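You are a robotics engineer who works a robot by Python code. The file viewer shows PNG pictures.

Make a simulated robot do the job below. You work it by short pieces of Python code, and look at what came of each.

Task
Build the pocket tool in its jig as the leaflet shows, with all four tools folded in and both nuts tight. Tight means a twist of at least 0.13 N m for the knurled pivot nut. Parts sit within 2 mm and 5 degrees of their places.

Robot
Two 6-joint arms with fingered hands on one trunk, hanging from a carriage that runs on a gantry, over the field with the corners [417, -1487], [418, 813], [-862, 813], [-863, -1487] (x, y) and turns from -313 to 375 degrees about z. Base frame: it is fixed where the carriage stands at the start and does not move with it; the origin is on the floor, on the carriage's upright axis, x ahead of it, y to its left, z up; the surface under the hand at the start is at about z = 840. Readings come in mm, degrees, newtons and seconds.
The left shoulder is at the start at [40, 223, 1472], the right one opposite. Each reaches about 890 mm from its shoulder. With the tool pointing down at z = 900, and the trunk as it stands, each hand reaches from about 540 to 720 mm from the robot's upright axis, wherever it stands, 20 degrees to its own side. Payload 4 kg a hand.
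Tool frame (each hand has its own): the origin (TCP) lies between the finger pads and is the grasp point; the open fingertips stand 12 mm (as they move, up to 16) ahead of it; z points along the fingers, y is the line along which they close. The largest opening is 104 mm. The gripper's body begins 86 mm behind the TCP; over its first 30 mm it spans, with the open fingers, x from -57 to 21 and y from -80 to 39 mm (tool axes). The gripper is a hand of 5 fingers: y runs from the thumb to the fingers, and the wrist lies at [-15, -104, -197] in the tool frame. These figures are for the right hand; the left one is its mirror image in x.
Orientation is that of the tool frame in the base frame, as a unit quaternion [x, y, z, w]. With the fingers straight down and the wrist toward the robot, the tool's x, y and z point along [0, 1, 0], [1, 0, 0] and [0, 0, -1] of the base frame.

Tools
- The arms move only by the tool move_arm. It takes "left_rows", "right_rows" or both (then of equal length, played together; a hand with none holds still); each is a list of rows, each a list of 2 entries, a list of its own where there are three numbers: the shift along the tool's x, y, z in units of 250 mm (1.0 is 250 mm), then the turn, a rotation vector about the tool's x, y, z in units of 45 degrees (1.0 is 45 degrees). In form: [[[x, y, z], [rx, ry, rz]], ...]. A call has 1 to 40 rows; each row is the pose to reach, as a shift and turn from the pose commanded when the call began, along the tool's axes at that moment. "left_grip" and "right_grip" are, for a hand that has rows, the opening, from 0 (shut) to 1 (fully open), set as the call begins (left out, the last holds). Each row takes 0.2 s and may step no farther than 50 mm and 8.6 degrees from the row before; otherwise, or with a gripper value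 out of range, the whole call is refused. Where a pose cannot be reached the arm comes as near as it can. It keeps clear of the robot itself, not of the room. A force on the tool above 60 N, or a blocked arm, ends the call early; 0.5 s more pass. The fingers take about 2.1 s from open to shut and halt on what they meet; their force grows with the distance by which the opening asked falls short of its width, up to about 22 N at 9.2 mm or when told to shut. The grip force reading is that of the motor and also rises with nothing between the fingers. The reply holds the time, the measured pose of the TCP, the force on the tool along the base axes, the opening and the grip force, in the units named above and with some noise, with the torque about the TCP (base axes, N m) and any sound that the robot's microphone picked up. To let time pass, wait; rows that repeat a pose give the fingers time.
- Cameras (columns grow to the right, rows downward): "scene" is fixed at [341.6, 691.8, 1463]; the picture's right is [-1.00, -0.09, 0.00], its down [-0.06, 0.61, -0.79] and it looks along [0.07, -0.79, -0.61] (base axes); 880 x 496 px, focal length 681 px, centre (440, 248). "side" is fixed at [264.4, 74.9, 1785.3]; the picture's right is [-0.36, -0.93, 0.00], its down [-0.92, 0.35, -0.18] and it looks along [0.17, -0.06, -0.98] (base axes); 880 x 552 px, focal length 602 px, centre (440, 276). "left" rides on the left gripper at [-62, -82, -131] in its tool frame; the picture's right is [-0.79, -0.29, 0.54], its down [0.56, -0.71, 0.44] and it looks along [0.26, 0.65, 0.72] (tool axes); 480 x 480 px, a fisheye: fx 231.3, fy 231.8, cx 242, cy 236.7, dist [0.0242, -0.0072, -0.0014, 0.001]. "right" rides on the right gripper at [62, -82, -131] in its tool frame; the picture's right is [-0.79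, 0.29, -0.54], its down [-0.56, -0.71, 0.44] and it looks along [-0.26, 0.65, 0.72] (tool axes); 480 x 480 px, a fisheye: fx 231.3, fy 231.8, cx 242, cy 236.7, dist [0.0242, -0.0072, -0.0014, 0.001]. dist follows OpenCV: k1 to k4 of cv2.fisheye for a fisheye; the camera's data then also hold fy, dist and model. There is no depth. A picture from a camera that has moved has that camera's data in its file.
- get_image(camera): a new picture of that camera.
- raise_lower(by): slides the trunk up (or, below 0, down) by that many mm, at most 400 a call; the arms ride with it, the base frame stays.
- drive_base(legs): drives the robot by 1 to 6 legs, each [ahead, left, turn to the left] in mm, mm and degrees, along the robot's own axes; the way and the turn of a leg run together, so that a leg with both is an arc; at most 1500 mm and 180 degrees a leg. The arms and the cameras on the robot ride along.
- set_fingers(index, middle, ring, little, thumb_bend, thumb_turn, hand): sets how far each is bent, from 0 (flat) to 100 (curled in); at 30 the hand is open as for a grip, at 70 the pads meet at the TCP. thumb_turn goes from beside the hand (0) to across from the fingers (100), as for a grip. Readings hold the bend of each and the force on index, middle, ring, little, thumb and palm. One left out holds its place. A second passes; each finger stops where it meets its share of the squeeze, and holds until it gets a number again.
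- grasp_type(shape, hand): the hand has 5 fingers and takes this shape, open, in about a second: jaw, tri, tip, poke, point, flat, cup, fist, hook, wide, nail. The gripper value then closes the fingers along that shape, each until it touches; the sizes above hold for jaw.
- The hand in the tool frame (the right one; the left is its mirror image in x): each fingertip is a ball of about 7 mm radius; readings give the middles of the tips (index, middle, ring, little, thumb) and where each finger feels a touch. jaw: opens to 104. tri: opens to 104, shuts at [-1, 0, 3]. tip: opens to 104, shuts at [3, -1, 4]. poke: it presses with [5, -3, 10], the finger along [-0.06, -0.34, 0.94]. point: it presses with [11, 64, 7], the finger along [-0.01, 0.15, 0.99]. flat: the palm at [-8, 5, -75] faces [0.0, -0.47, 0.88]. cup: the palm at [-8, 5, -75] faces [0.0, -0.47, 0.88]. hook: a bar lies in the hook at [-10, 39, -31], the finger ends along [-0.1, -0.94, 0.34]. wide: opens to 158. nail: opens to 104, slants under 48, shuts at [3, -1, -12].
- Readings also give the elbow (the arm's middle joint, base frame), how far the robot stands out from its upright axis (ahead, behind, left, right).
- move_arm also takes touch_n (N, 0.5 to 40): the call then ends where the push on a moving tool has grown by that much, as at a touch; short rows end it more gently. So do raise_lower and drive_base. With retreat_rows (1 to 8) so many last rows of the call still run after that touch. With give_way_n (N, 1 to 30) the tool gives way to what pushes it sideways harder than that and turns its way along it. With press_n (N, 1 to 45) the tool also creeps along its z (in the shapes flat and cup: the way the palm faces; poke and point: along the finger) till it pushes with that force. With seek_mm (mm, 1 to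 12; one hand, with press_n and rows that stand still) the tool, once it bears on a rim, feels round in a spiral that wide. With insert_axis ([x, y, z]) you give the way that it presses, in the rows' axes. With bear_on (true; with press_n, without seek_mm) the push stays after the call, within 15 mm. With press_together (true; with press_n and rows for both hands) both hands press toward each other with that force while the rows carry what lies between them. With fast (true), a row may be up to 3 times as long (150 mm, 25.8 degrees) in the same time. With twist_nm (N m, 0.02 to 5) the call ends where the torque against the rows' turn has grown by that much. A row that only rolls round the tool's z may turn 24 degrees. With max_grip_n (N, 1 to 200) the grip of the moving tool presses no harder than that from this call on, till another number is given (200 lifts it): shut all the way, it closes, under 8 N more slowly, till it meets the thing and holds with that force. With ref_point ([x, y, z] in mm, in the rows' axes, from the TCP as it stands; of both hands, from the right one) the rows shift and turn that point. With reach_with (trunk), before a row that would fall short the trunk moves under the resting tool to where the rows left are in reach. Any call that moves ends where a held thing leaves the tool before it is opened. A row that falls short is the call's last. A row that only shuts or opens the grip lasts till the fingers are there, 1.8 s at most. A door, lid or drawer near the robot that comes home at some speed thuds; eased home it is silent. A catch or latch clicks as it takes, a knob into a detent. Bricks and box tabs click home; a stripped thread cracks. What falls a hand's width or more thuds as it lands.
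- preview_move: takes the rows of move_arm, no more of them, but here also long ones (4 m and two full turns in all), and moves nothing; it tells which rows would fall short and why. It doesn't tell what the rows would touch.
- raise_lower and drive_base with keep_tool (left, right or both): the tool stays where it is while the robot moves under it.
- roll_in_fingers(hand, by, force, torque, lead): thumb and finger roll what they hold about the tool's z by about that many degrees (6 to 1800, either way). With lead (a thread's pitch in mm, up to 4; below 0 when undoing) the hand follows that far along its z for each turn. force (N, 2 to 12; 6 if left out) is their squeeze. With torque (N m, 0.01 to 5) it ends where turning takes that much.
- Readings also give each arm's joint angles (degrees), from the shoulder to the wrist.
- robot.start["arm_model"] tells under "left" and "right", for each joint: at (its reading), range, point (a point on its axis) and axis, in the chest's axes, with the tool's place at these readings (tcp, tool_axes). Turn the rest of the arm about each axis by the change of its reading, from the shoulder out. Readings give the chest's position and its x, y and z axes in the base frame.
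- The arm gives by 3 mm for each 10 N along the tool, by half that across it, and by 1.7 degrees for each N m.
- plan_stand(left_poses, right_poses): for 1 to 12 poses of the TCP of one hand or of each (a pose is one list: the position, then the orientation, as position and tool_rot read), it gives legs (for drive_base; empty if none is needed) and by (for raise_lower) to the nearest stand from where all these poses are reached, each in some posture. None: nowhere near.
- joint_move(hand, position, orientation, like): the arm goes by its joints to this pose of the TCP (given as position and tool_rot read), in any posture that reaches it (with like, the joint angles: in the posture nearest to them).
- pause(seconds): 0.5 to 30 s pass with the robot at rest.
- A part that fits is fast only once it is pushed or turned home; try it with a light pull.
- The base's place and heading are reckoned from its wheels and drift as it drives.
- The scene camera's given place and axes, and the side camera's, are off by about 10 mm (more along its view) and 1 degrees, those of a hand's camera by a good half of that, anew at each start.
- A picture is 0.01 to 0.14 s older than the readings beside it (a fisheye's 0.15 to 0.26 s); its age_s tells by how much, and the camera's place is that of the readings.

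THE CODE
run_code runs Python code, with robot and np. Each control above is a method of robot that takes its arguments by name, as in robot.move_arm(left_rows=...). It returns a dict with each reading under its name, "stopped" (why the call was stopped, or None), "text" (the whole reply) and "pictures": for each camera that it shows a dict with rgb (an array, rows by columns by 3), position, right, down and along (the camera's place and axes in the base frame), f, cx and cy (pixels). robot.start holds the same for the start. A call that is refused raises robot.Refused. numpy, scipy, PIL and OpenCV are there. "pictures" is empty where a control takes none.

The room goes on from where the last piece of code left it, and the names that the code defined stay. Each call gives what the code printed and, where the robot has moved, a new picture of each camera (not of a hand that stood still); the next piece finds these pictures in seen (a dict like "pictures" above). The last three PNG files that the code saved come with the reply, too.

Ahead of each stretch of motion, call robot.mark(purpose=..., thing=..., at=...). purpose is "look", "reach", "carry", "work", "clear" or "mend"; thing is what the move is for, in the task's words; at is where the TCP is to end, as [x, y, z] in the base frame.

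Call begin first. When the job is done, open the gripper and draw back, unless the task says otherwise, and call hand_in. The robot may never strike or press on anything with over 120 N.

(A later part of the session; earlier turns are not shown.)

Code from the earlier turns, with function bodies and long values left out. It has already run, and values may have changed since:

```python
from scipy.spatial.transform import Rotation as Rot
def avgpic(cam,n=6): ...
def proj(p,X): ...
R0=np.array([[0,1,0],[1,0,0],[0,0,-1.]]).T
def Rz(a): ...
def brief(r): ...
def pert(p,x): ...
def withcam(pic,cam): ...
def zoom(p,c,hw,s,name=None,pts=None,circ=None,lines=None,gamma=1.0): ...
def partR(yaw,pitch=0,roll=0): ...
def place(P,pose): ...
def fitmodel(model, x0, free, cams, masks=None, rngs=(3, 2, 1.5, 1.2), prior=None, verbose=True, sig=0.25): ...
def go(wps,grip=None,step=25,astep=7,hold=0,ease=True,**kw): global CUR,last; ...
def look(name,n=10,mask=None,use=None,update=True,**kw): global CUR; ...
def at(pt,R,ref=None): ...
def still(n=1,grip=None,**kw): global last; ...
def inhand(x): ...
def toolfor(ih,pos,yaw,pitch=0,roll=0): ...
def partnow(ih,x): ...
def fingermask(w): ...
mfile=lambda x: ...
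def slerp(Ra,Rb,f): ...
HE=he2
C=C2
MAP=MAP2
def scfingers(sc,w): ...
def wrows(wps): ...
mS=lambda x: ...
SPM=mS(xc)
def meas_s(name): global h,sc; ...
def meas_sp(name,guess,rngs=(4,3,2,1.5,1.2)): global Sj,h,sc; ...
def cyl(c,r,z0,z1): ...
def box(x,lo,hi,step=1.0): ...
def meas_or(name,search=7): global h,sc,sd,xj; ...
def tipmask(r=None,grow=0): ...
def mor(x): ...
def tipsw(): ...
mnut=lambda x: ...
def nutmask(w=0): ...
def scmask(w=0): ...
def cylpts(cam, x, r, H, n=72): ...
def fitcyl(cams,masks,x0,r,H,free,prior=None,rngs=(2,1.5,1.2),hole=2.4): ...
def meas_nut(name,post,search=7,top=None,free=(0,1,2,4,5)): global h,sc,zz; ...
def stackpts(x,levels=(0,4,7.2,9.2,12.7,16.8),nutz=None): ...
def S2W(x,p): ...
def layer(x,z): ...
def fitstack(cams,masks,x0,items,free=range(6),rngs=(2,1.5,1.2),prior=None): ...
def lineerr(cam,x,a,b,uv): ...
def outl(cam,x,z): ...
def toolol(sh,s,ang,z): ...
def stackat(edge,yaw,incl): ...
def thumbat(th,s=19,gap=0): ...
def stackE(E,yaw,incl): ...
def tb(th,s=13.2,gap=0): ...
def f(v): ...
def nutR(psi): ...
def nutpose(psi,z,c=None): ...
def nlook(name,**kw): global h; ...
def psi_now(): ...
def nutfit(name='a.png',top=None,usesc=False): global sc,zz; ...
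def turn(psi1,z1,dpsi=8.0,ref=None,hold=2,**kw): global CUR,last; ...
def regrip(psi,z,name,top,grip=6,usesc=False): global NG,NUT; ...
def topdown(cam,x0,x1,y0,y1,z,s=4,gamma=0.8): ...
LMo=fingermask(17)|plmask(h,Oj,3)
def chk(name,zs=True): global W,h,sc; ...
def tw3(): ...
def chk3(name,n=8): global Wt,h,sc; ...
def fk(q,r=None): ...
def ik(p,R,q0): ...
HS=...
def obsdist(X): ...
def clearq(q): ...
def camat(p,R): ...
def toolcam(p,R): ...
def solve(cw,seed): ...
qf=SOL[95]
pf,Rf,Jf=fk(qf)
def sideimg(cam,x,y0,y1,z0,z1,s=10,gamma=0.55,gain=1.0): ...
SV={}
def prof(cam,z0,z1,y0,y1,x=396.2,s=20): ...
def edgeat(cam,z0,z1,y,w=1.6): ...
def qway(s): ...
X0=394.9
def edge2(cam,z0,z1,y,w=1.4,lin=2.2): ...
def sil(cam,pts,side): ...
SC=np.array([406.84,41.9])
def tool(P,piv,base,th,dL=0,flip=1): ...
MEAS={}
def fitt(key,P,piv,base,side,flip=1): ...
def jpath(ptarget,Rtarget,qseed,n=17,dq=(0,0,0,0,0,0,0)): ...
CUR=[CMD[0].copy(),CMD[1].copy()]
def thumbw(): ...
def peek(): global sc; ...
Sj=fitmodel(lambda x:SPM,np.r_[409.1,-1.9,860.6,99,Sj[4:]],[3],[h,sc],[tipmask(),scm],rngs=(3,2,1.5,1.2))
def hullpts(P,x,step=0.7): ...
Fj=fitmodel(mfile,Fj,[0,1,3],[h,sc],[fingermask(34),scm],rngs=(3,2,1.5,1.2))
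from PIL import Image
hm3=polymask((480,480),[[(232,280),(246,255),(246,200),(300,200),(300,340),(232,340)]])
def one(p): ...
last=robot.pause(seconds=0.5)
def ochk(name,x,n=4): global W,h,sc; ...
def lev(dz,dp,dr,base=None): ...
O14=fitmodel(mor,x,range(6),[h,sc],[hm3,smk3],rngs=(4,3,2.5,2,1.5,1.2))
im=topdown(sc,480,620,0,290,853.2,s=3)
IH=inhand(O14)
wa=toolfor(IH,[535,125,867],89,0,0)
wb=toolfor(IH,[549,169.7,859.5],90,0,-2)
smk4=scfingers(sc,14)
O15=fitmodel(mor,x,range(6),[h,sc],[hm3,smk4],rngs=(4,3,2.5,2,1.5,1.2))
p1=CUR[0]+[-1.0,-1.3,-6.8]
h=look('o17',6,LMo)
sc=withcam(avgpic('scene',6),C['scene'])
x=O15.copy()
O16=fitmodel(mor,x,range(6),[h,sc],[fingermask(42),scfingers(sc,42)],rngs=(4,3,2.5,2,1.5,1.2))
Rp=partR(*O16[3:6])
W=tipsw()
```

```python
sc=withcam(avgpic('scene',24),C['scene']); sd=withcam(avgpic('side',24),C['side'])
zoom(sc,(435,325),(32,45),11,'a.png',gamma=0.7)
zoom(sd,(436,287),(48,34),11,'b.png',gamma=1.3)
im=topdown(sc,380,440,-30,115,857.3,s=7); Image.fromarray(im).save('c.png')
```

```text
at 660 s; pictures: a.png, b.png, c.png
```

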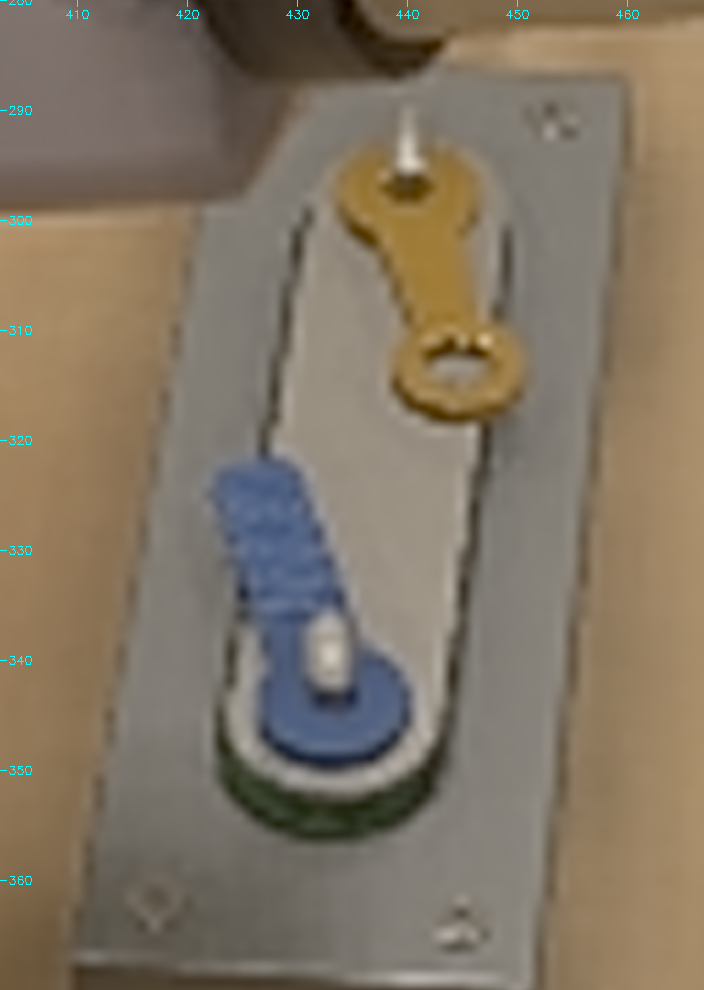

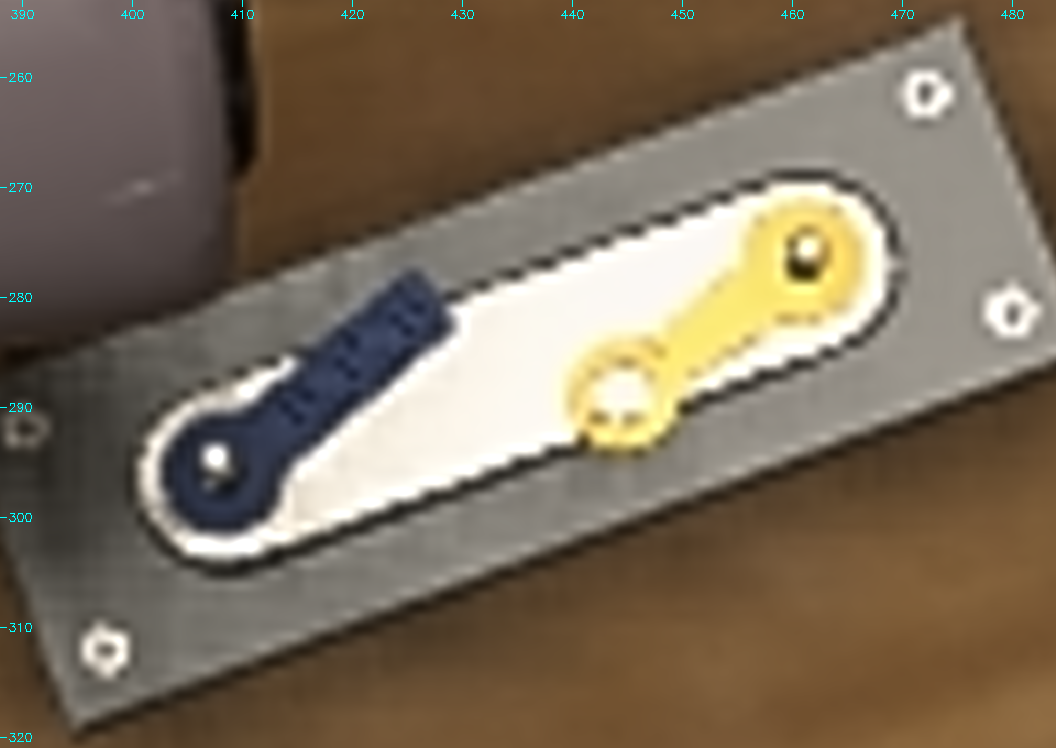

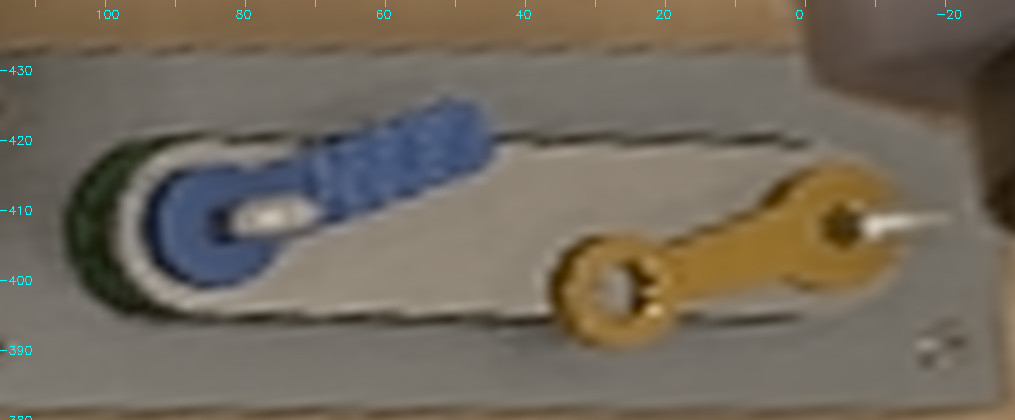

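```python
OP=O16.copy()
R=Rz(-15)@R0
NI=np.array([6.9,22.2,-3.4]); NT=np.array([-0.3,-23.0,-4.5])
w1=(CUR[0]+[0,0,16],CUR[1]); w3=at([431,53,867],R,ref=NI)
w2=((w1[0]+w3[0])/2+[0,0,14],slerp(CUR[1],R,0.5))
robot.mark(purpose='mend',thing='file',at=w3[0].tolist())
go([w1,w2,w3],step=22,hold=2)
h=look('n1',10,fingermask(42)); sc=withcam(avgpic('scene',12),C['scene']); sm=scfingers(sc,42)
print('index nail',CUR[0]+CUR[1]@NI,'thumb nail',CUR[0]+CUR[1]@NT)
Fj[:4]=[407.5,85.5,860.6,-69]; Sj[:4]=[408.1,-2.2,860.6,107]
Fj=fitmodel(mfile,Fj,[0,1,2,3],[h,sc],[fingermask(42),sm],rngs=(4,3,2,1.5,1.2))
Sj=fitmodel(lambda x:SPM,Sj,[0,1,2,3],[h,sc],[fingermask(42),sm],rngs=(4,3,2,1.5,1.2),prior={0:0.7,1:0.7,2:1})
L=[place(mfile(Fj)[0],Fj),place(SPM[0],Sj)]; W=tipsw()
zoom(h,(240,275),(80,60),6,'a.png',gamma=0.7,lines=L,pts=[CUR[0]+CUR[1]@NI,CUR[0]+CUR[1]@NT],circ=[(W[0],7),(W[1],7.5)])
zoom(sc,(437,320),(42,42),11,'b.png',gamma=0.7,lines=L)
```

```text
t 662.1 pos [408.2  51.8 863.5] rpy [  0.    0.  -14.7] F [1.1, 0.2, 0.3] [0.47, 0.37, 0.36] T [0.01, -0.03, -0.03] w 41.9 gf 0.0 ff [0.1, 0.1, 0.1, 0.0, 0.0, 0.0] stopped None
   tips [7.7, 27.3, -11.3] [-0.7, -28.5, -12.9] q [-15.1, 27.0, 0.0, 87.0, 14.6, -36.5, 20.6]
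   >> right joints allow a turn about the tool's z of: [170.0, -120.0]
loc d [ 0.14  0.    0.14 -0.02 -0.09  0.08] sd [0.27 0.3  0.29] n 365 med 0.21 tool [408.34  50.37 864.23] [ -0.09  -0.03 -14.74]
   seen - expected [ 0.57 -1.71  0.63] [-0.1  -0.01  0.26]
index nail [431.56  51.4  867.63] thumb nail [386.02  55.94 868.71]
fit [407.91  86.39 860.32 -71.04   0.     0.  ] sd [0.09 0.1  0.15 0.19] [(104, 0.22), (104, 0.2)]
fit [407.83  -1.1  860.3  107.38   0.     0.  ] sd [0.34 0.33 0.32 0.74] [(18, 0.13), (76, 0.19)]
at 662 s; pictures: scene, right, side, a.png, b.png
```

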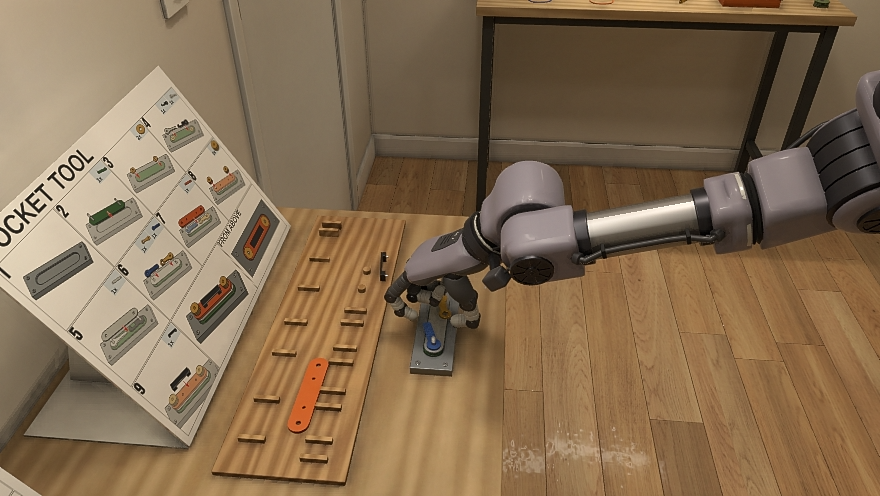

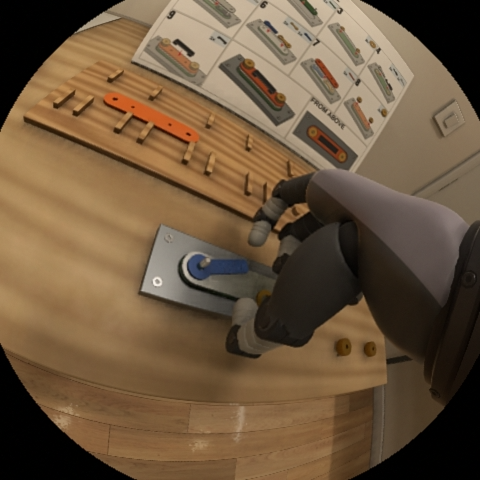

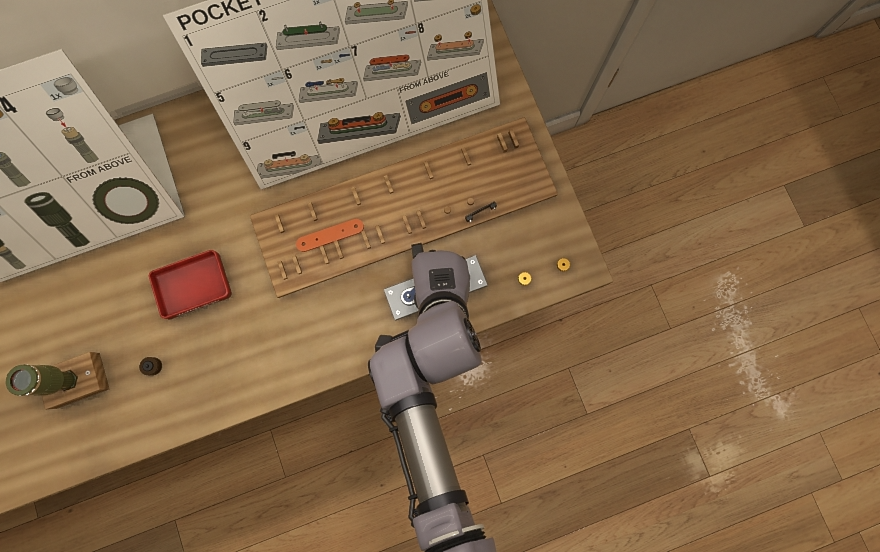

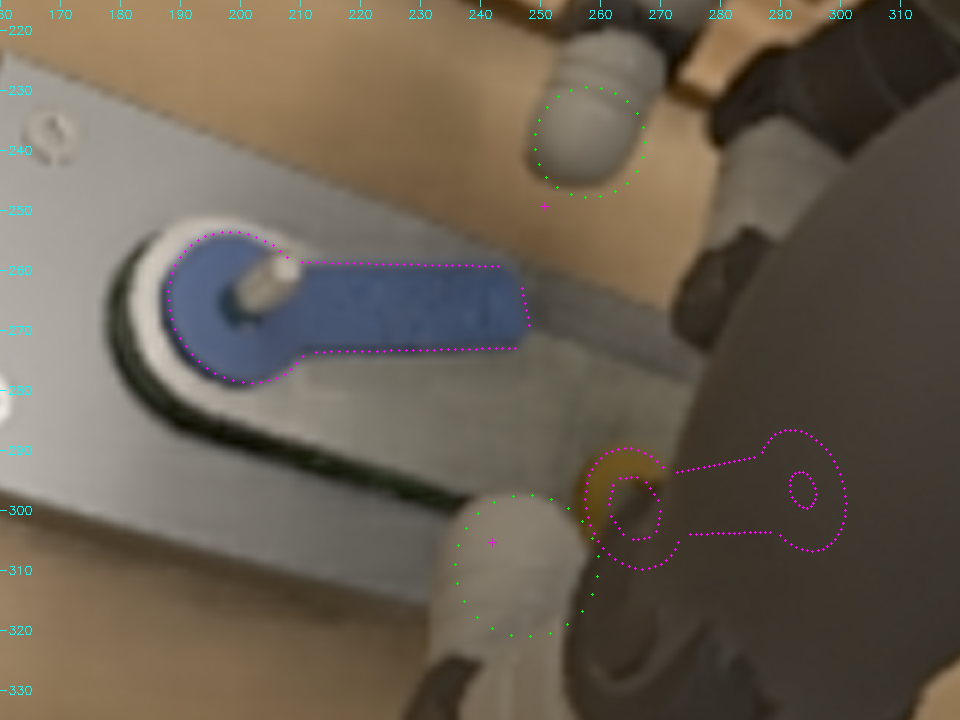

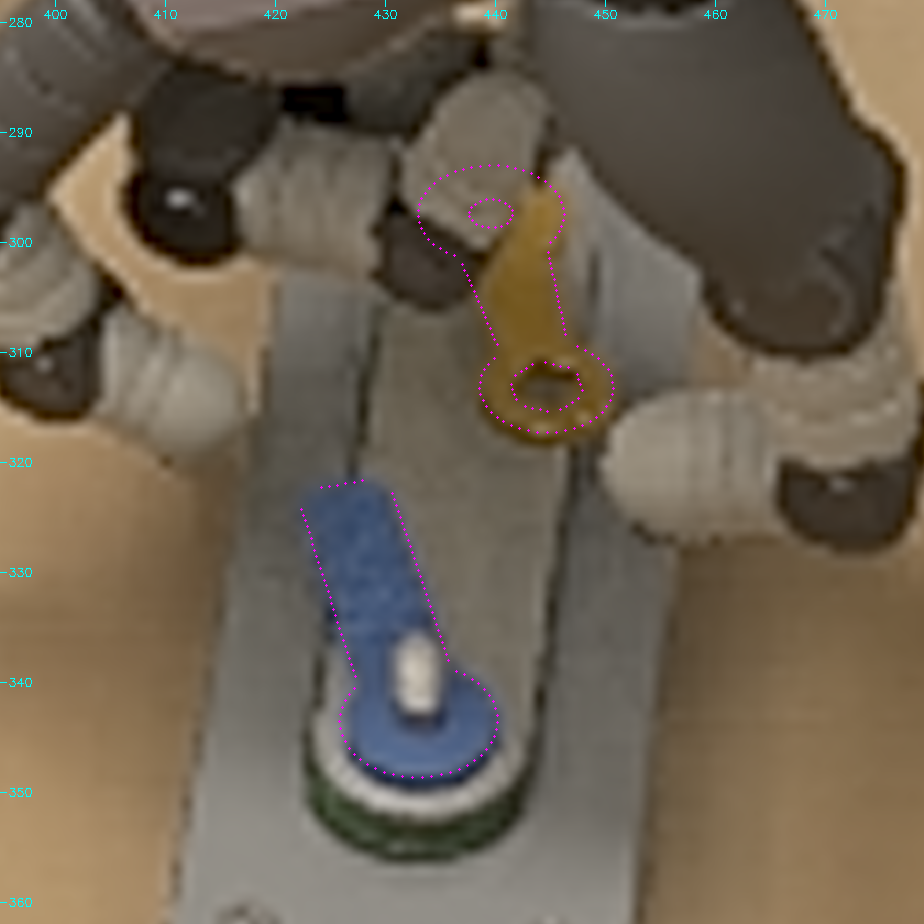

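```python
def mt(name,fg=None,sg=None,w=42,n=8):
    global h,sc,Fj,Sj,W
    h=look(name,n,fingermask(w)); sc=withcam(avgpic('scene',n),C['scene']); sm=scfingers(sc,w)
    print('index nail',CUR[0]+CUR[1]@NI,'thumb nail',CUR[0]+CUR[1]@NT)
    if fg is not None: Fj[3]=fg
    if sg is not None: Sj[3]=sg
    Fj=fitmodel(mfile,Fj,[0,1,2,3],[h,sc],[fingermask(w),sm],rngs=(4,3,2,1.5,1.2))
    Sj=fitmodel(lambda x:SPM,Sj,[0,1,2,3],[h,sc],[fingermask(w),sm],rngs=(4,3,2,1.5,1.2),prior={0:0.5,1:0.5,2:0.5})
    L=[place(mfile(Fj)[0],Fj),place(SPM[0],Sj)]; W=tipsw()
    zoom(h,(240,270),(80,60),6,'a.png',gamma=0.7,lines=L,pts=[CUR[0]+CUR[1]@NI,CUR[0]+CUR[1]@NT])
    zoom(sc,(437,320),(42,42),11,'b.png',gamma=0.7,lines=L)
wps=[at([429.5,53,858.8],R,ref=NI),at([414.6,53,858.7],R,ref=NI)]
robot.mark(purpose='mend',thing='file',at=wps[-1][0].tolist())
go(wps,step=4,hold=2,touch_n=2.5)
mt('n2',fg=-88)
```

```text
t 664.2 pos [392.3  53.1 854.6] rpy [  0.02  -0.16 -15.11] F [0.4, 0.4, 0.6] [0.16, 0.03, -0.04] T [-0.04, 0.0, 0.0] w 41.9 gf 0.0 ff [0.1, 0.1, 0.1, 0.0, 0.0, 0.0] stopped None
   tips [8.1, 27.9, -11.8] [-0.7, -28.5, -12.9] q [-17.5, 26.8, 0.0, 86.9, 13.2, -34.2, 22.2]
   >> right joints allow a turn about the tool's z of: [170.0, -160.0]
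loc d [-0.01  0.43  1.62 -0.04 -0.09  0.03] sd [0.27 0.28 0.35] n 363 med 0.16 tool [391.42  52.14 854.88] [ -0.12  -0.08 -15.19]
   seen - expected [ 0.05  0.05 -0.42] [-0.13 -0.04 -0.19]
index nail [414.65  52.98 858.29] thumb nail [369.14  57.88 859.35]
fit [407.56  86.88 860.78 -84.36   0.     0.  ] sd [0.1  0.11 0.14 0.21] [(94, 0.21), (90, 0.11)]
fit [407.76  -0.92 860.21 108.76   0.     0.  ] sd [0.49 0.35 0.37 0.99] [(3, 0.07), (31, 0.28)]
at 664 s; pictures: scene, right, side, a.png, b.png
```

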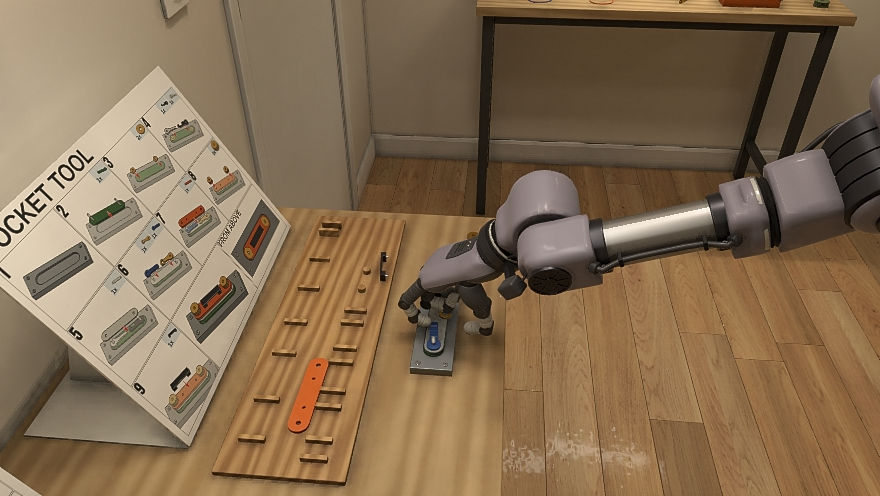

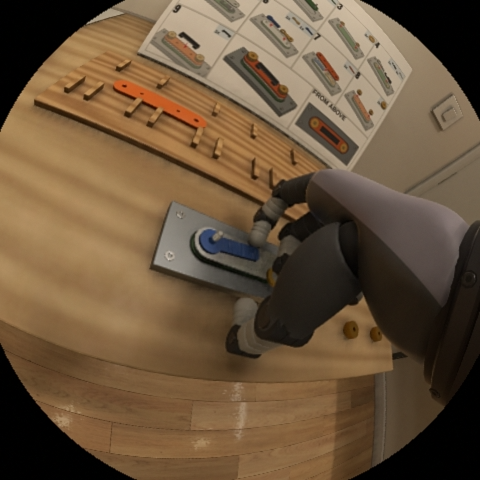

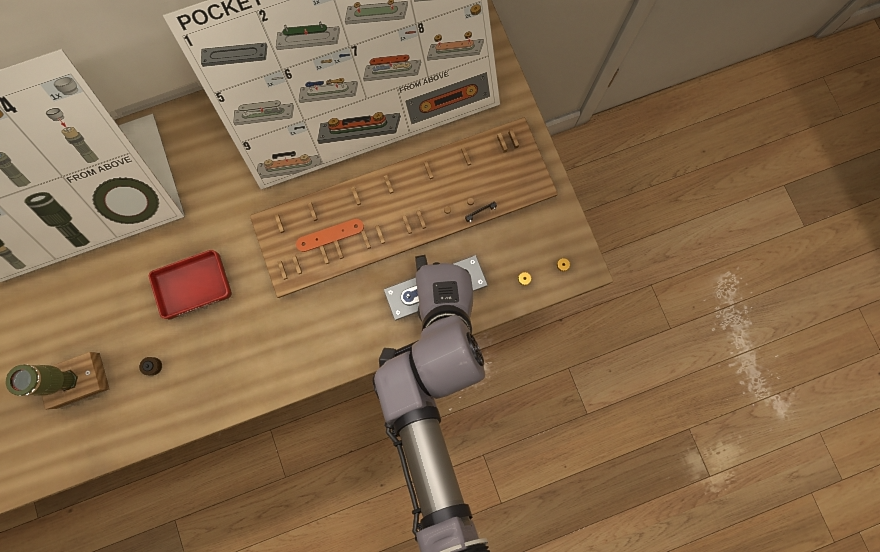

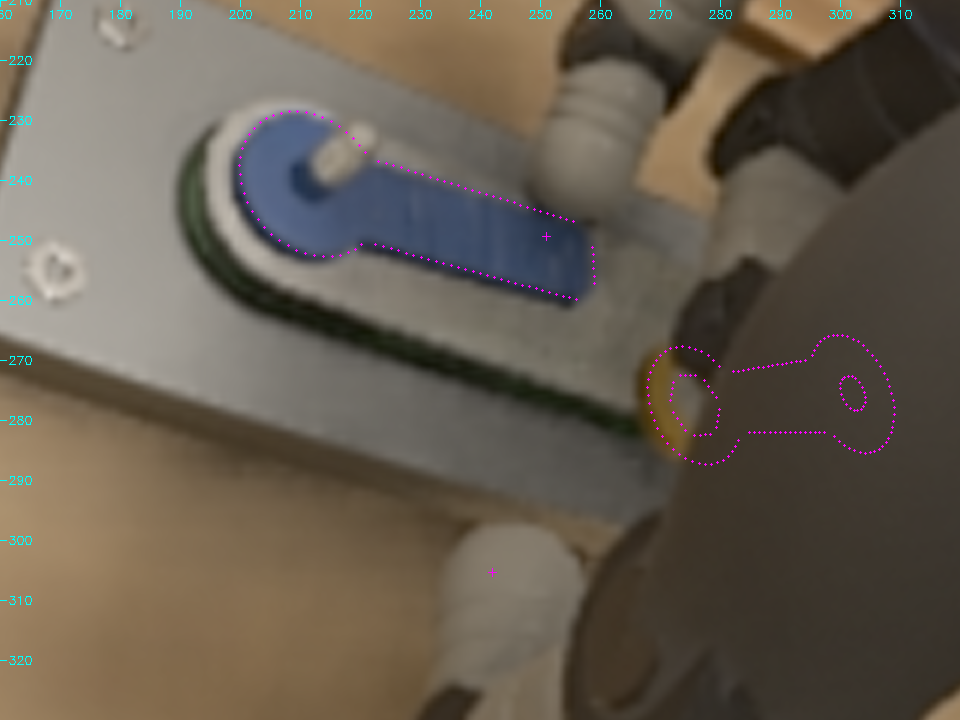

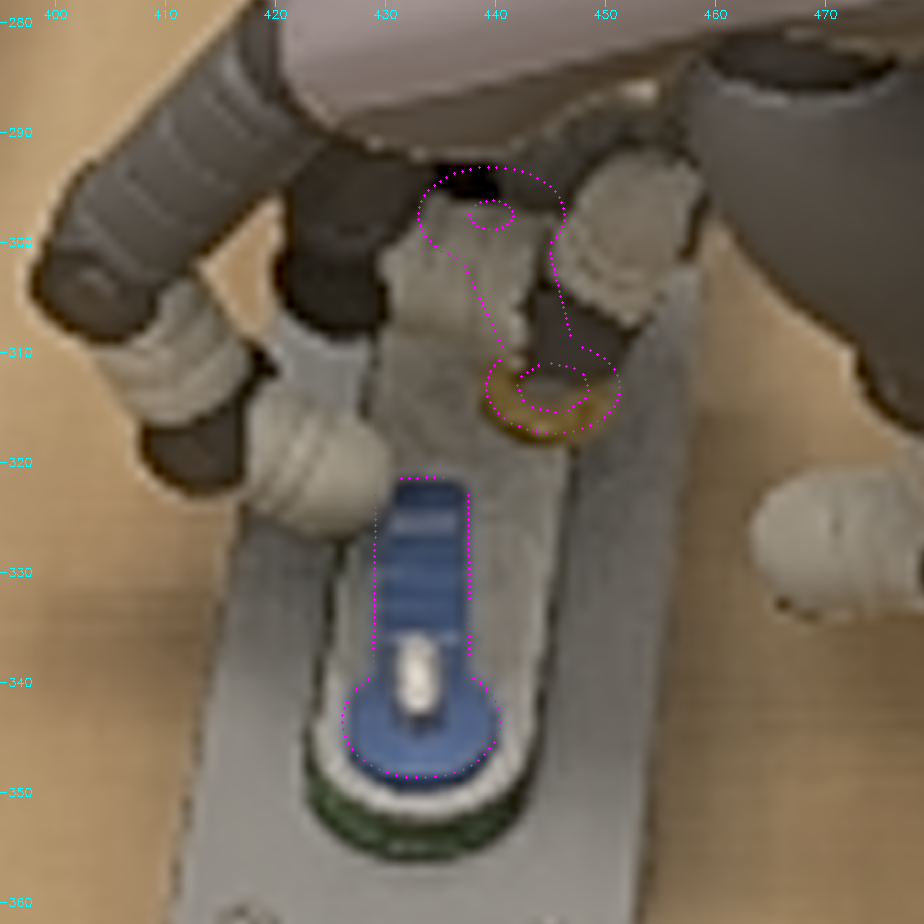

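```python
wa=at([411.4,53,858.5],R,ref=NI)
go([wa],step=2,hold=2,touch_n=2.5)
wb=at([422,50,859],R,ref=NI); wc=at([385,30.5,859.2],R,ref=NT); wd=at([399.6,31,859.0],R,ref=NT)
robot.mark(purpose='mend',thing='spanner',at=wd[0].tolist())
go([wb,wc],step=9,hold=0)
go([wd],step=4,hold=2,touch_n=2.5)
mt('n3',fg=-89.5,sg=93)
```

```text
t 665.2 pos [387.2  53.1 854.8] rpy [  0.18  -0.14 -14.7 ] F [0.3, 0.8, -0.2] [0.11, 0.15, 0.01] T [-0.04, 0.02, 0.01] w 41.9 gf 0.2 ff [0.0, 0.1, 0.0, 0.1, 0.0, 0.1] stopped None
   tips [8.1, 27.9, -11.8] [-0.7, -28.5, -12.9] q [-18.3, 27.2, 0.0, 87.5, 13.7, -33.9, 22.0]
   >> right joints allow a turn about the tool's z of: [170.0, -160.0]
t 666.9 pos [408.2  25.  855.5] rpy [  0.18  -0.14 -14.54] F [-0.1, -0.7, -0.4]  T [-0.02, -0.03, -0.01] w 41.9 gf 0.1 ff [0.0, 0.0, 0.1, 0.0, 0.1, 0.1] stopped None
   tips [8.1, 27.9, -11.8] [-0.7, -28.5, -12.9] q [-13.8, 29.4, 0.0, 82.3, 19.6, -33.3, 17.3]
   >> right joints allow a turn about the tool's z of: [150.0, -100.0]
t 668.5 pos [422.7  25.8 854.4] rpy [  0.18  -0.14 -14.7 ] F [0.4, 0.1, 0.0] [0.17, 0.17, 0.18] T [-0.03, 0.01, 0.02] w 41.9 gf 0.1 ff [0.1, 0.0, 0.0, 0.1, 0.0, 0.0] stopped None
   tips [8.1, 27.9, -11.8] [-0.7, -28.5, -12.9] q [-10.8, 28.3, 0.0, 80.1, 19.9, -34.2, 15.4]
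   >> right joints allow a turn about the tool's z of: [140.0, -90.0]
loc d [-0.81  0.3   0.84 -0.   -0.05  0.04] sd [0.29 0.24 0.19] n 370 med 0.17 tool [422.68  25.98 853.89] [ -0.02  -0.02 -14.7 ]
   seen - expected [ 0.78  0.65 -0.61] [-0.03 -0.01  0.3 ]
index nail [445.9   27.03 857.3 ] thumb nail [400.35  31.53 858.38]
fit [407.29  86.98 860.85 -89.39   0.     0.  ] sd [0.1  0.09 0.17 0.2 ] [(104, 0.38), (104, 0.21)]
fit [407.58  -1.1  860.89  89.91   0.     0.  ] sd [0.14 0.18 0.22 0.34] [(43, 0.23), (120, 0.2)]
at 669 s; pictures: scene, right, side, a.png, b.png
```

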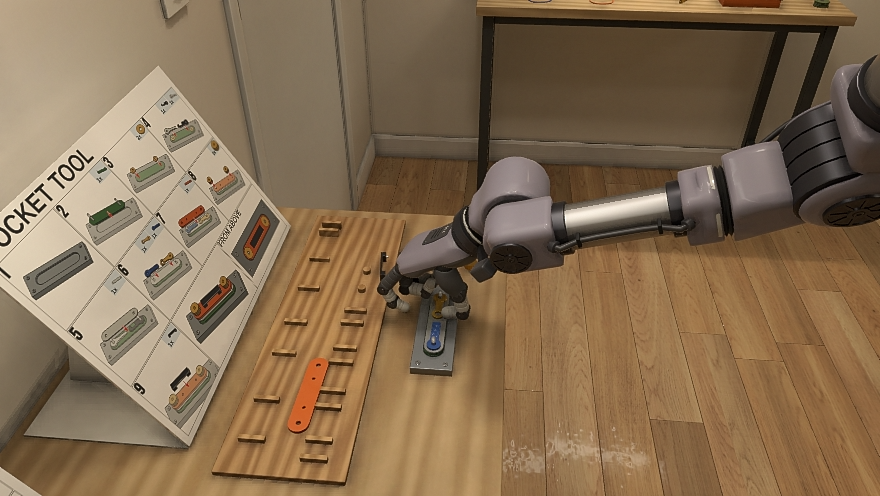

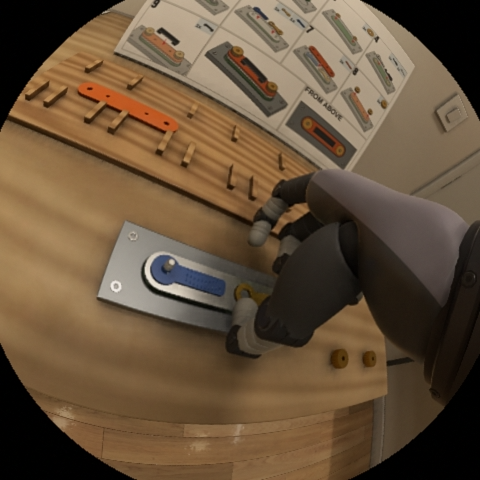

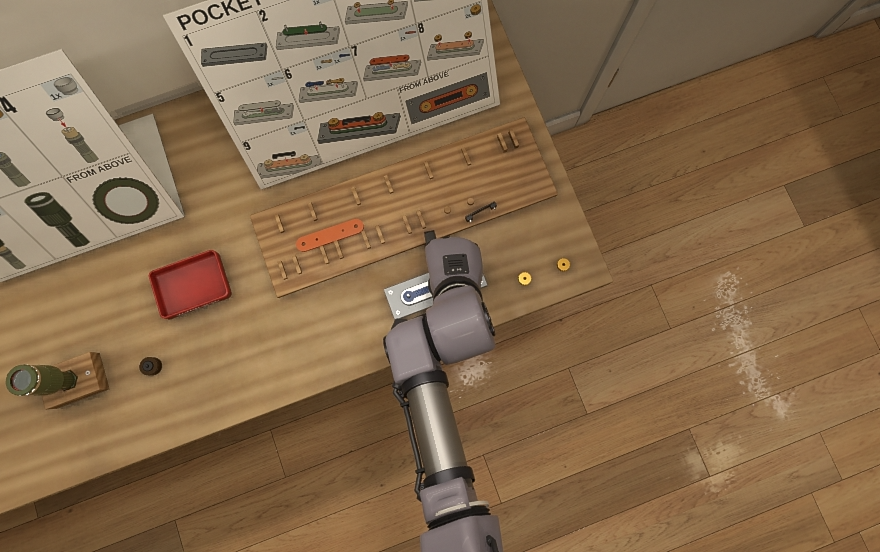

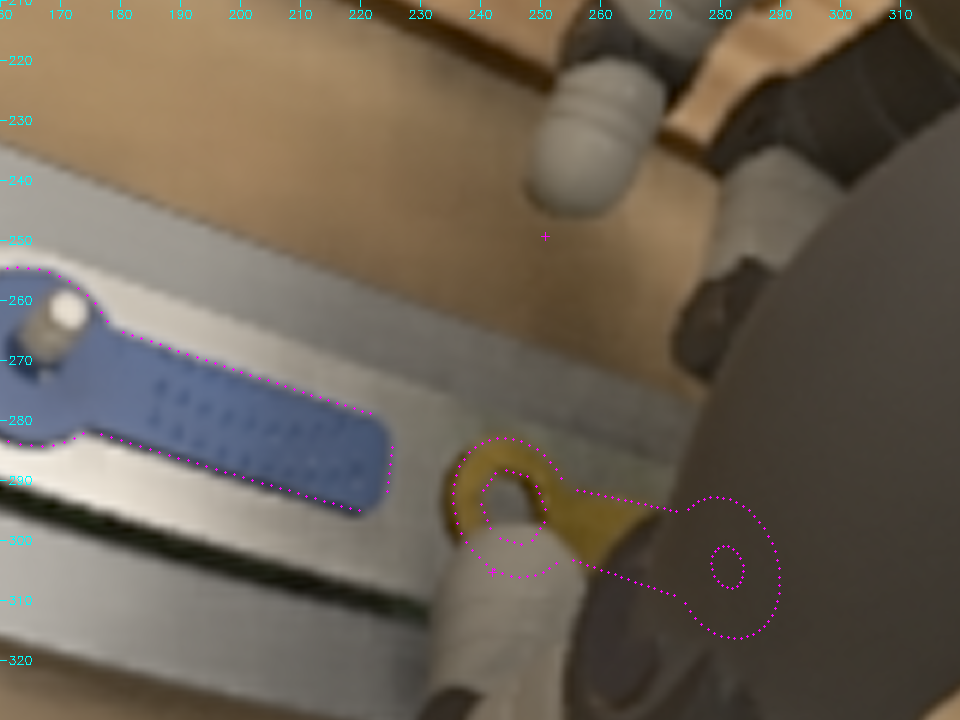

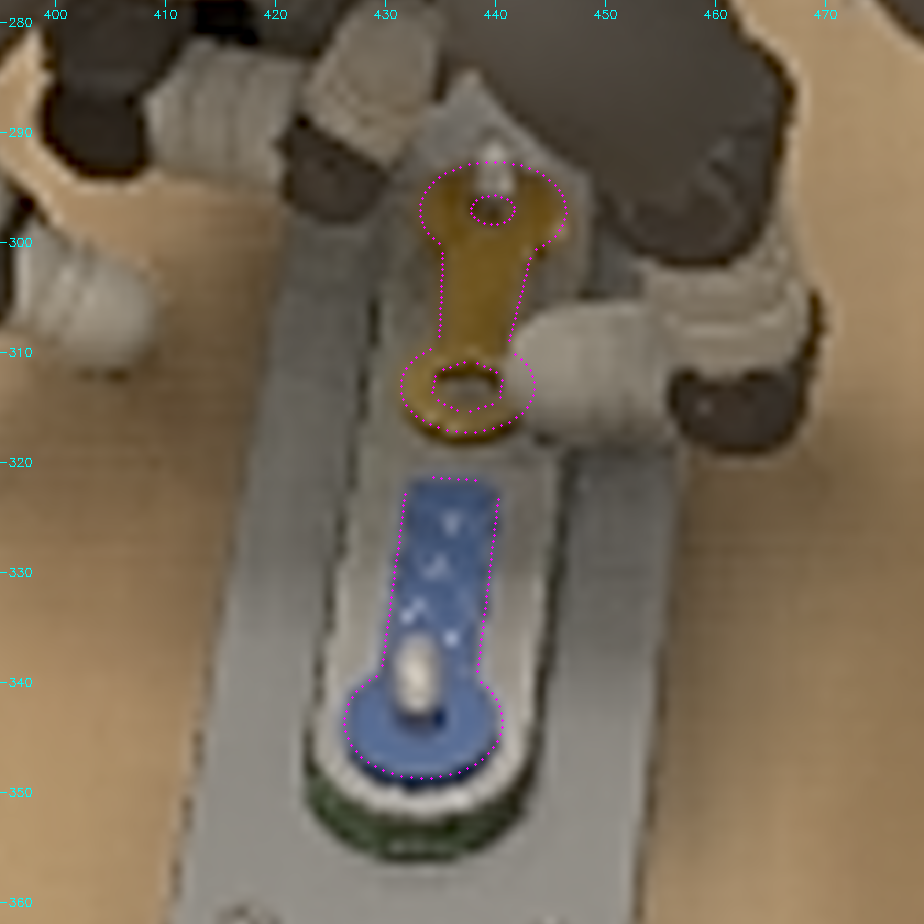

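```python
print(MEAS,X0,SC)
for k in SV: print(k,SV[k]['position'])
names=[k for k,v in globals().items() if isinstance(v,np.ndarray) and v.ndim==2 and v.shape[1]==2 and v.shape[0]<400]
print([(k,globals()[k].shape) for k in names])
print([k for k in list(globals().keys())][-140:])
Image.fromarray(np.vstack([sideimg(SV[k],396.2,-25,110,846,878,s=8) for k in 'bcd'])).save('a.png')
```

```text
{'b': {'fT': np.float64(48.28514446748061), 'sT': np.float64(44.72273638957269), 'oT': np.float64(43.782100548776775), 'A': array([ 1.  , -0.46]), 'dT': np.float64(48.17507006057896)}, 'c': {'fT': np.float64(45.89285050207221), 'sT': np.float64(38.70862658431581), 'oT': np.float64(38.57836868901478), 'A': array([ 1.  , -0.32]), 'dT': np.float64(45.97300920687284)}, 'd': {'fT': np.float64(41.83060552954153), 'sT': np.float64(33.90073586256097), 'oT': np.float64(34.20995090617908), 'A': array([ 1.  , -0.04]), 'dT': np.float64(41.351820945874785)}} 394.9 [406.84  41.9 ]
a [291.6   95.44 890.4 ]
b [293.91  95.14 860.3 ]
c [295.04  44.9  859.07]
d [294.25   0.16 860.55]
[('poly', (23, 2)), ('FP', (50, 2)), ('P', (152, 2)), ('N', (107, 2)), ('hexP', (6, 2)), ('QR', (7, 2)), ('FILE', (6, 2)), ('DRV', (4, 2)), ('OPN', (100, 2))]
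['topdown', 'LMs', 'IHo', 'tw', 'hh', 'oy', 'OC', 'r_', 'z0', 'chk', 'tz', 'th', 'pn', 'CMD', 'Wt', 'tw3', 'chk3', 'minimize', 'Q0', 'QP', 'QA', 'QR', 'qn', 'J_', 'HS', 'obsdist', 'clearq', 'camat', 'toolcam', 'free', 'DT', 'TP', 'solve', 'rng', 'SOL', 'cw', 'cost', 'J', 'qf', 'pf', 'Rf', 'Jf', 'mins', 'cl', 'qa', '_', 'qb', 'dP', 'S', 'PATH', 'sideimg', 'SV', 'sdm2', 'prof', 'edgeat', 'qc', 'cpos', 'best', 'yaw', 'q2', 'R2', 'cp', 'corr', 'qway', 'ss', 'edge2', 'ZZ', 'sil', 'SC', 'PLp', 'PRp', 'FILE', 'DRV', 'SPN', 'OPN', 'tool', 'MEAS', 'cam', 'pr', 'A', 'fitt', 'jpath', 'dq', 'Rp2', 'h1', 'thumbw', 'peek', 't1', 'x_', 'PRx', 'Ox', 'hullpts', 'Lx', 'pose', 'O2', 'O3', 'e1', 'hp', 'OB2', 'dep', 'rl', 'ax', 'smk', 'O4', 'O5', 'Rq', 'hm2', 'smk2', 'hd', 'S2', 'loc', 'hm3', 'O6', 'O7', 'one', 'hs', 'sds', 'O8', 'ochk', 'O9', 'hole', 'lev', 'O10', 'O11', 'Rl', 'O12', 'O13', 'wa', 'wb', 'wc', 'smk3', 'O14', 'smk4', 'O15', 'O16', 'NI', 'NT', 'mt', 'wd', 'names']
at 669 s; pictures: a.png
```

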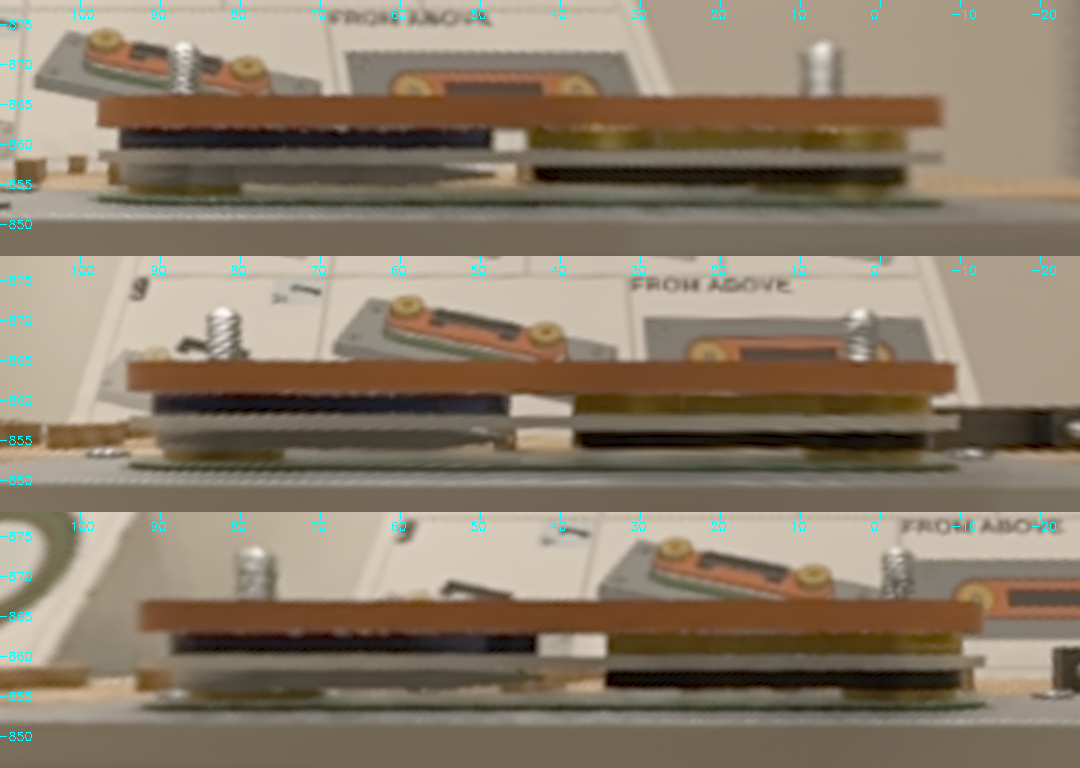

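```python
def jpath2(pre,ptarget,Rtarget,qseed,n=17,dq=(0,0,0,0,0,0,0),post=()):
    qc=np.array(last['right_joint angles']); dP=CUR[0]-fk(qc)[0]; dR=CUR[1]@fk(qc)[1].T
    qa,e0=ik(pre[-1][0]-dP,dR.T@pre[-1][1],qc) if pre else (qc,0)
    qb,e=ik(ptarget-dP,dR.T@Rtarget,qseed); w=np.ones(n); w[0]=0.7; w[-1]=0.5; wps=list(pre); mc=[]
    for s in np.cumsum(w)/w.sum():
        q=qa+(qb-qa)*s+np.sin(np.pi*s)*np.array(dq); p,R,J=fk(q); mc.append(round(clearq(q).min())); wps.append((p+dP,dR@R))
    wps+=list(post)
    st=[(np.linalg.norm(b[0]-a[0]),np.degrees(Rot.from_matrix(b[1]@a[1].T).magnitude())) for a,b in zip([CUR]+wps[:-1],wps)]
    print('qa',qa,'qb',qb,'e',round(e,2),'clear',mc,'steps',np.max(st,0)); return wps
print(HS)
pre=[(CUR[0]+[-2.5,0,1.5],CUR[1]),(CUR[0]+[-6,0,12],CUR[1]),(CUR[0]+[-9,0,32],CUR[1])]
for dq in [(0,0,0,0,0,0,0),(-8,2,0,18,8,0,-8),(-4,1,0,10,4,0,-4)]:
    wps=jpath2(pre,pf+[0,0,30],Rf,qf,n=17,dq=dq)
    print(np.round([w[0] for w in wps[::3]]).tolist())
```

```text
[((8, 24, 4), 10), ((-10, 24, 4), 10), ((0, -25, 3), 12), ((8, 38, -22), 14), ((-10, 38, -22), 14), ((10, 36, -55), 15), ((0, 30, -85), 24), ((-35, 25, -70), 28), ((0, -38, -22), 15), ((5, -45, -55), 18), ((5, -42, -95), 24), ((-15, 0, -95), 44), ((-15, -25, -130), 44), ((-15, -60, -165), 46), ((-15, -104, -197), 55), ((62, -82, -131), 22)]
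qa [-15.57  32.13   0.    88.54  19.33 -37.6   21.1 ] qb [-16.65  19.67   0.    64.89  33.12  62.12 -42.15] e 0.0 clear [-5, -9, -10, -11, -5, 2, 7, 10, 13, 17, 22, 27, 33, 40, 39, 36, 35] steps [20.22  6.05]
[[420.0, 26.0, 855.0], [421.0, 28.0, 884.0], [445.0, 34.0, 885.0], [460.0, 33.0, 896.0], [461.0, 25.0, 916.0], [445.0, 11.0, 941.0], [410.0, -3.0, 969.0]]
qa [-15.57  32.13   0.    88.54  19.33 -37.6   21.1 ] qb [-16.65  19.67   0.    64.89  33.12  62.12 -42.15] e 0.0 clear [2, 9, 19, 30, 42, 54, 65, 74, 80, 81, 81, 79, 75, 67, 53, 40, 35] steps [22.34  7.63]
[[420.0, 26.0, 855.0], [422.0, 39.0, 892.0], [449.0, 82.0, 927.0], [463.0, 93.0, 965.0], [462.0, 69.0, 986.0], [444.0, 29.0, 986.0], [409.0, -2.0, 975.0]]
qa [-15.57  32.13   0.    88.54  19.33 -37.6   21.1 ] qb [-16.65  19.67   0.    64.89  33.12  62.12 -42.15] e 0.0 clear [-1, 2, 7, 14, 23, 33, 41, 48, 52, 55, 57, 58, 58, 57, 47, 38, 35] steps [20.22  6.58]
[[420.0, 26.0, 855.0], [422.0, 34.0, 889.0], [451.0, 60.0, 910.0], [467.0, 65.0, 936.0], [467.0, 49.0, 957.0], [447.0, 22.0, 968.0], [410.0, -2.0, 973.0]]
at 669 s; pictures: none, as the robot has not moved
```

```python
robot.mark(purpose='look',thing='screwdriver and opener under the liner',at=wps[-1][0].tolist())
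last=robot.move_arm(right_rows=wrows(wps+[wps[-1]]*2)); brief(last); CUR=[wps[-1][0],wps[-1][1]]
SV['e']=pert(avgpic('right',48),HE); print(SV['e']['position'])
Image.fromarray(np.vstack([sideimg(SV[k],396.2,-25,110,842,874,s=8) for k in 'ae'])).save('a.png')
```

```text
t 673.1 pos [400.6  -5.1 973.9] rpy [-73.17 -56.14  35.85] F [0.3, 0.9, 0.2] [-0.66, -0.26, 0.56] T [-0.01, 0.02, -0.01] w 41.9 gf 0.1 ff [0.0, 0.1, 0.0, 0.0, 0.0, 0.0] stopped None
   tips [8.1, 27.9, -11.8] [-0.7, -28.5, -12.9] q [-17.0, 19.7, 0.0, 65.4, 33.7, 62.0, -42.4]
   >> right joints allow a turn about the tool's z of: [180.0, -60.0]
[293.53  97.05 890.3 ]
at 673 s; pictures: scene, right, side, a.png
```

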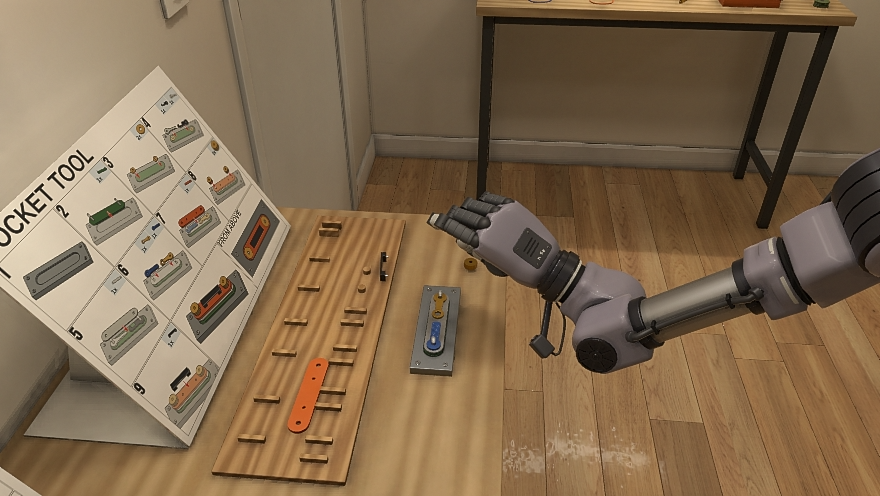

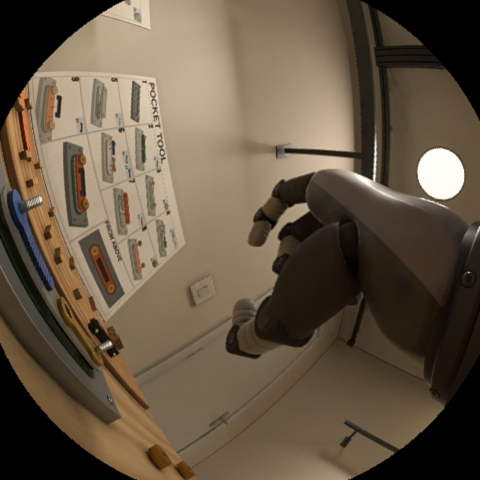

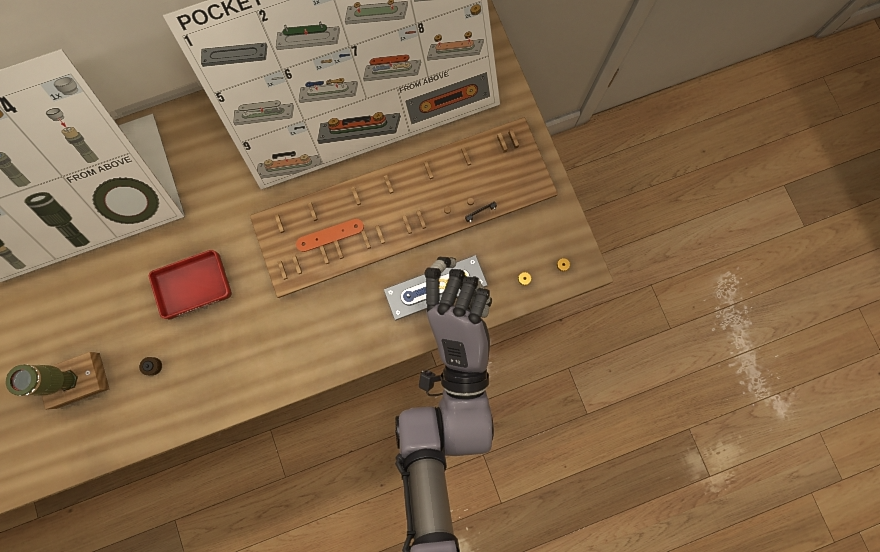

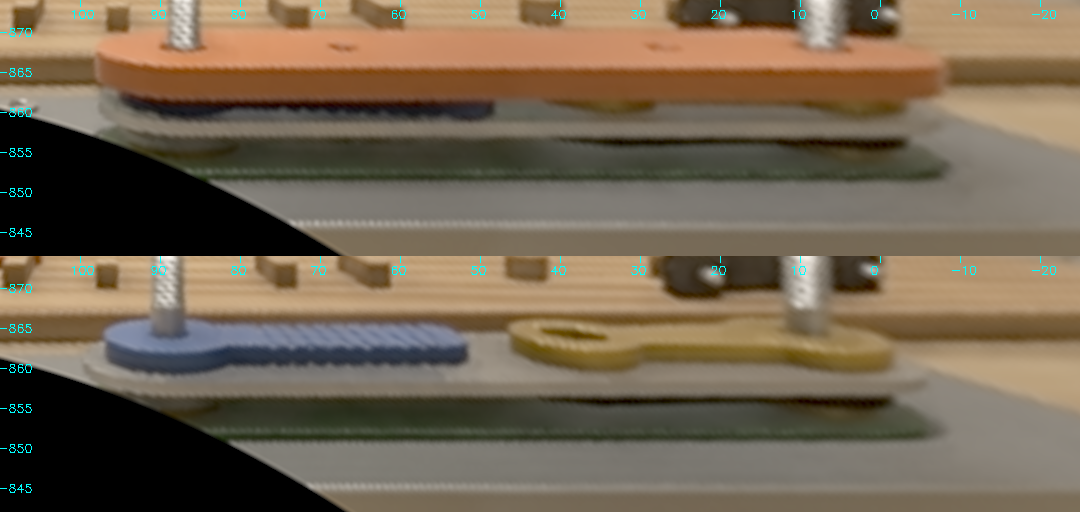

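```python
p1=CUR[0]+[0.5,-1.5,-31]
robot.mark(purpose='look',thing='screwdriver and opener under the liner',at=p1.tolist())
go([(p1,CUR[1])],step=12,hold=2)
SV['f']=pert(avgpic('right',64),HE); print(SV['f']['position'])
Image.fromarray(np.vstack([sideimg(SV[k],396.2,-15,105,848,876,s=9) for k in 'bf'])).save('a.png')
Image.fromarray(np.vstack([sideimg(SV[k],396.2,28,78,850,866,s=20) for k in 'bf'])).save('b.png')
Image.fromarray(np.vstack([sideimg(SV[k],396.2,-10,90,850,864,s=11) for k in 'ae'])).save('c.png')
```

```text
t 674.4 pos [401.5  -5.5 944. ] rpy [-73.16 -56.23  35.91] F [-0.3, 1.0, -0.5] [-0.05, -0.52, 0.2] T [-0.02, -0.02, 0.02] w 41.9 gf 0.1 ff [0.1, 0.1, 0.1, 0.0, 0.1, 0.0] stopped None
   tips [8.1, 27.9, -11.8] [-0.7, -28.5, -12.9] q [-10.2, 17.5, 0.0, 50.7, 28.4, 68.8, -37.0]
   >> right joints allow a turn about the tool's z of: [180.0, -70.0]
[294.43  95.05 859.3 ]
at 674 s; pictures: scene, right, side, a.png, b.png, c.png
```

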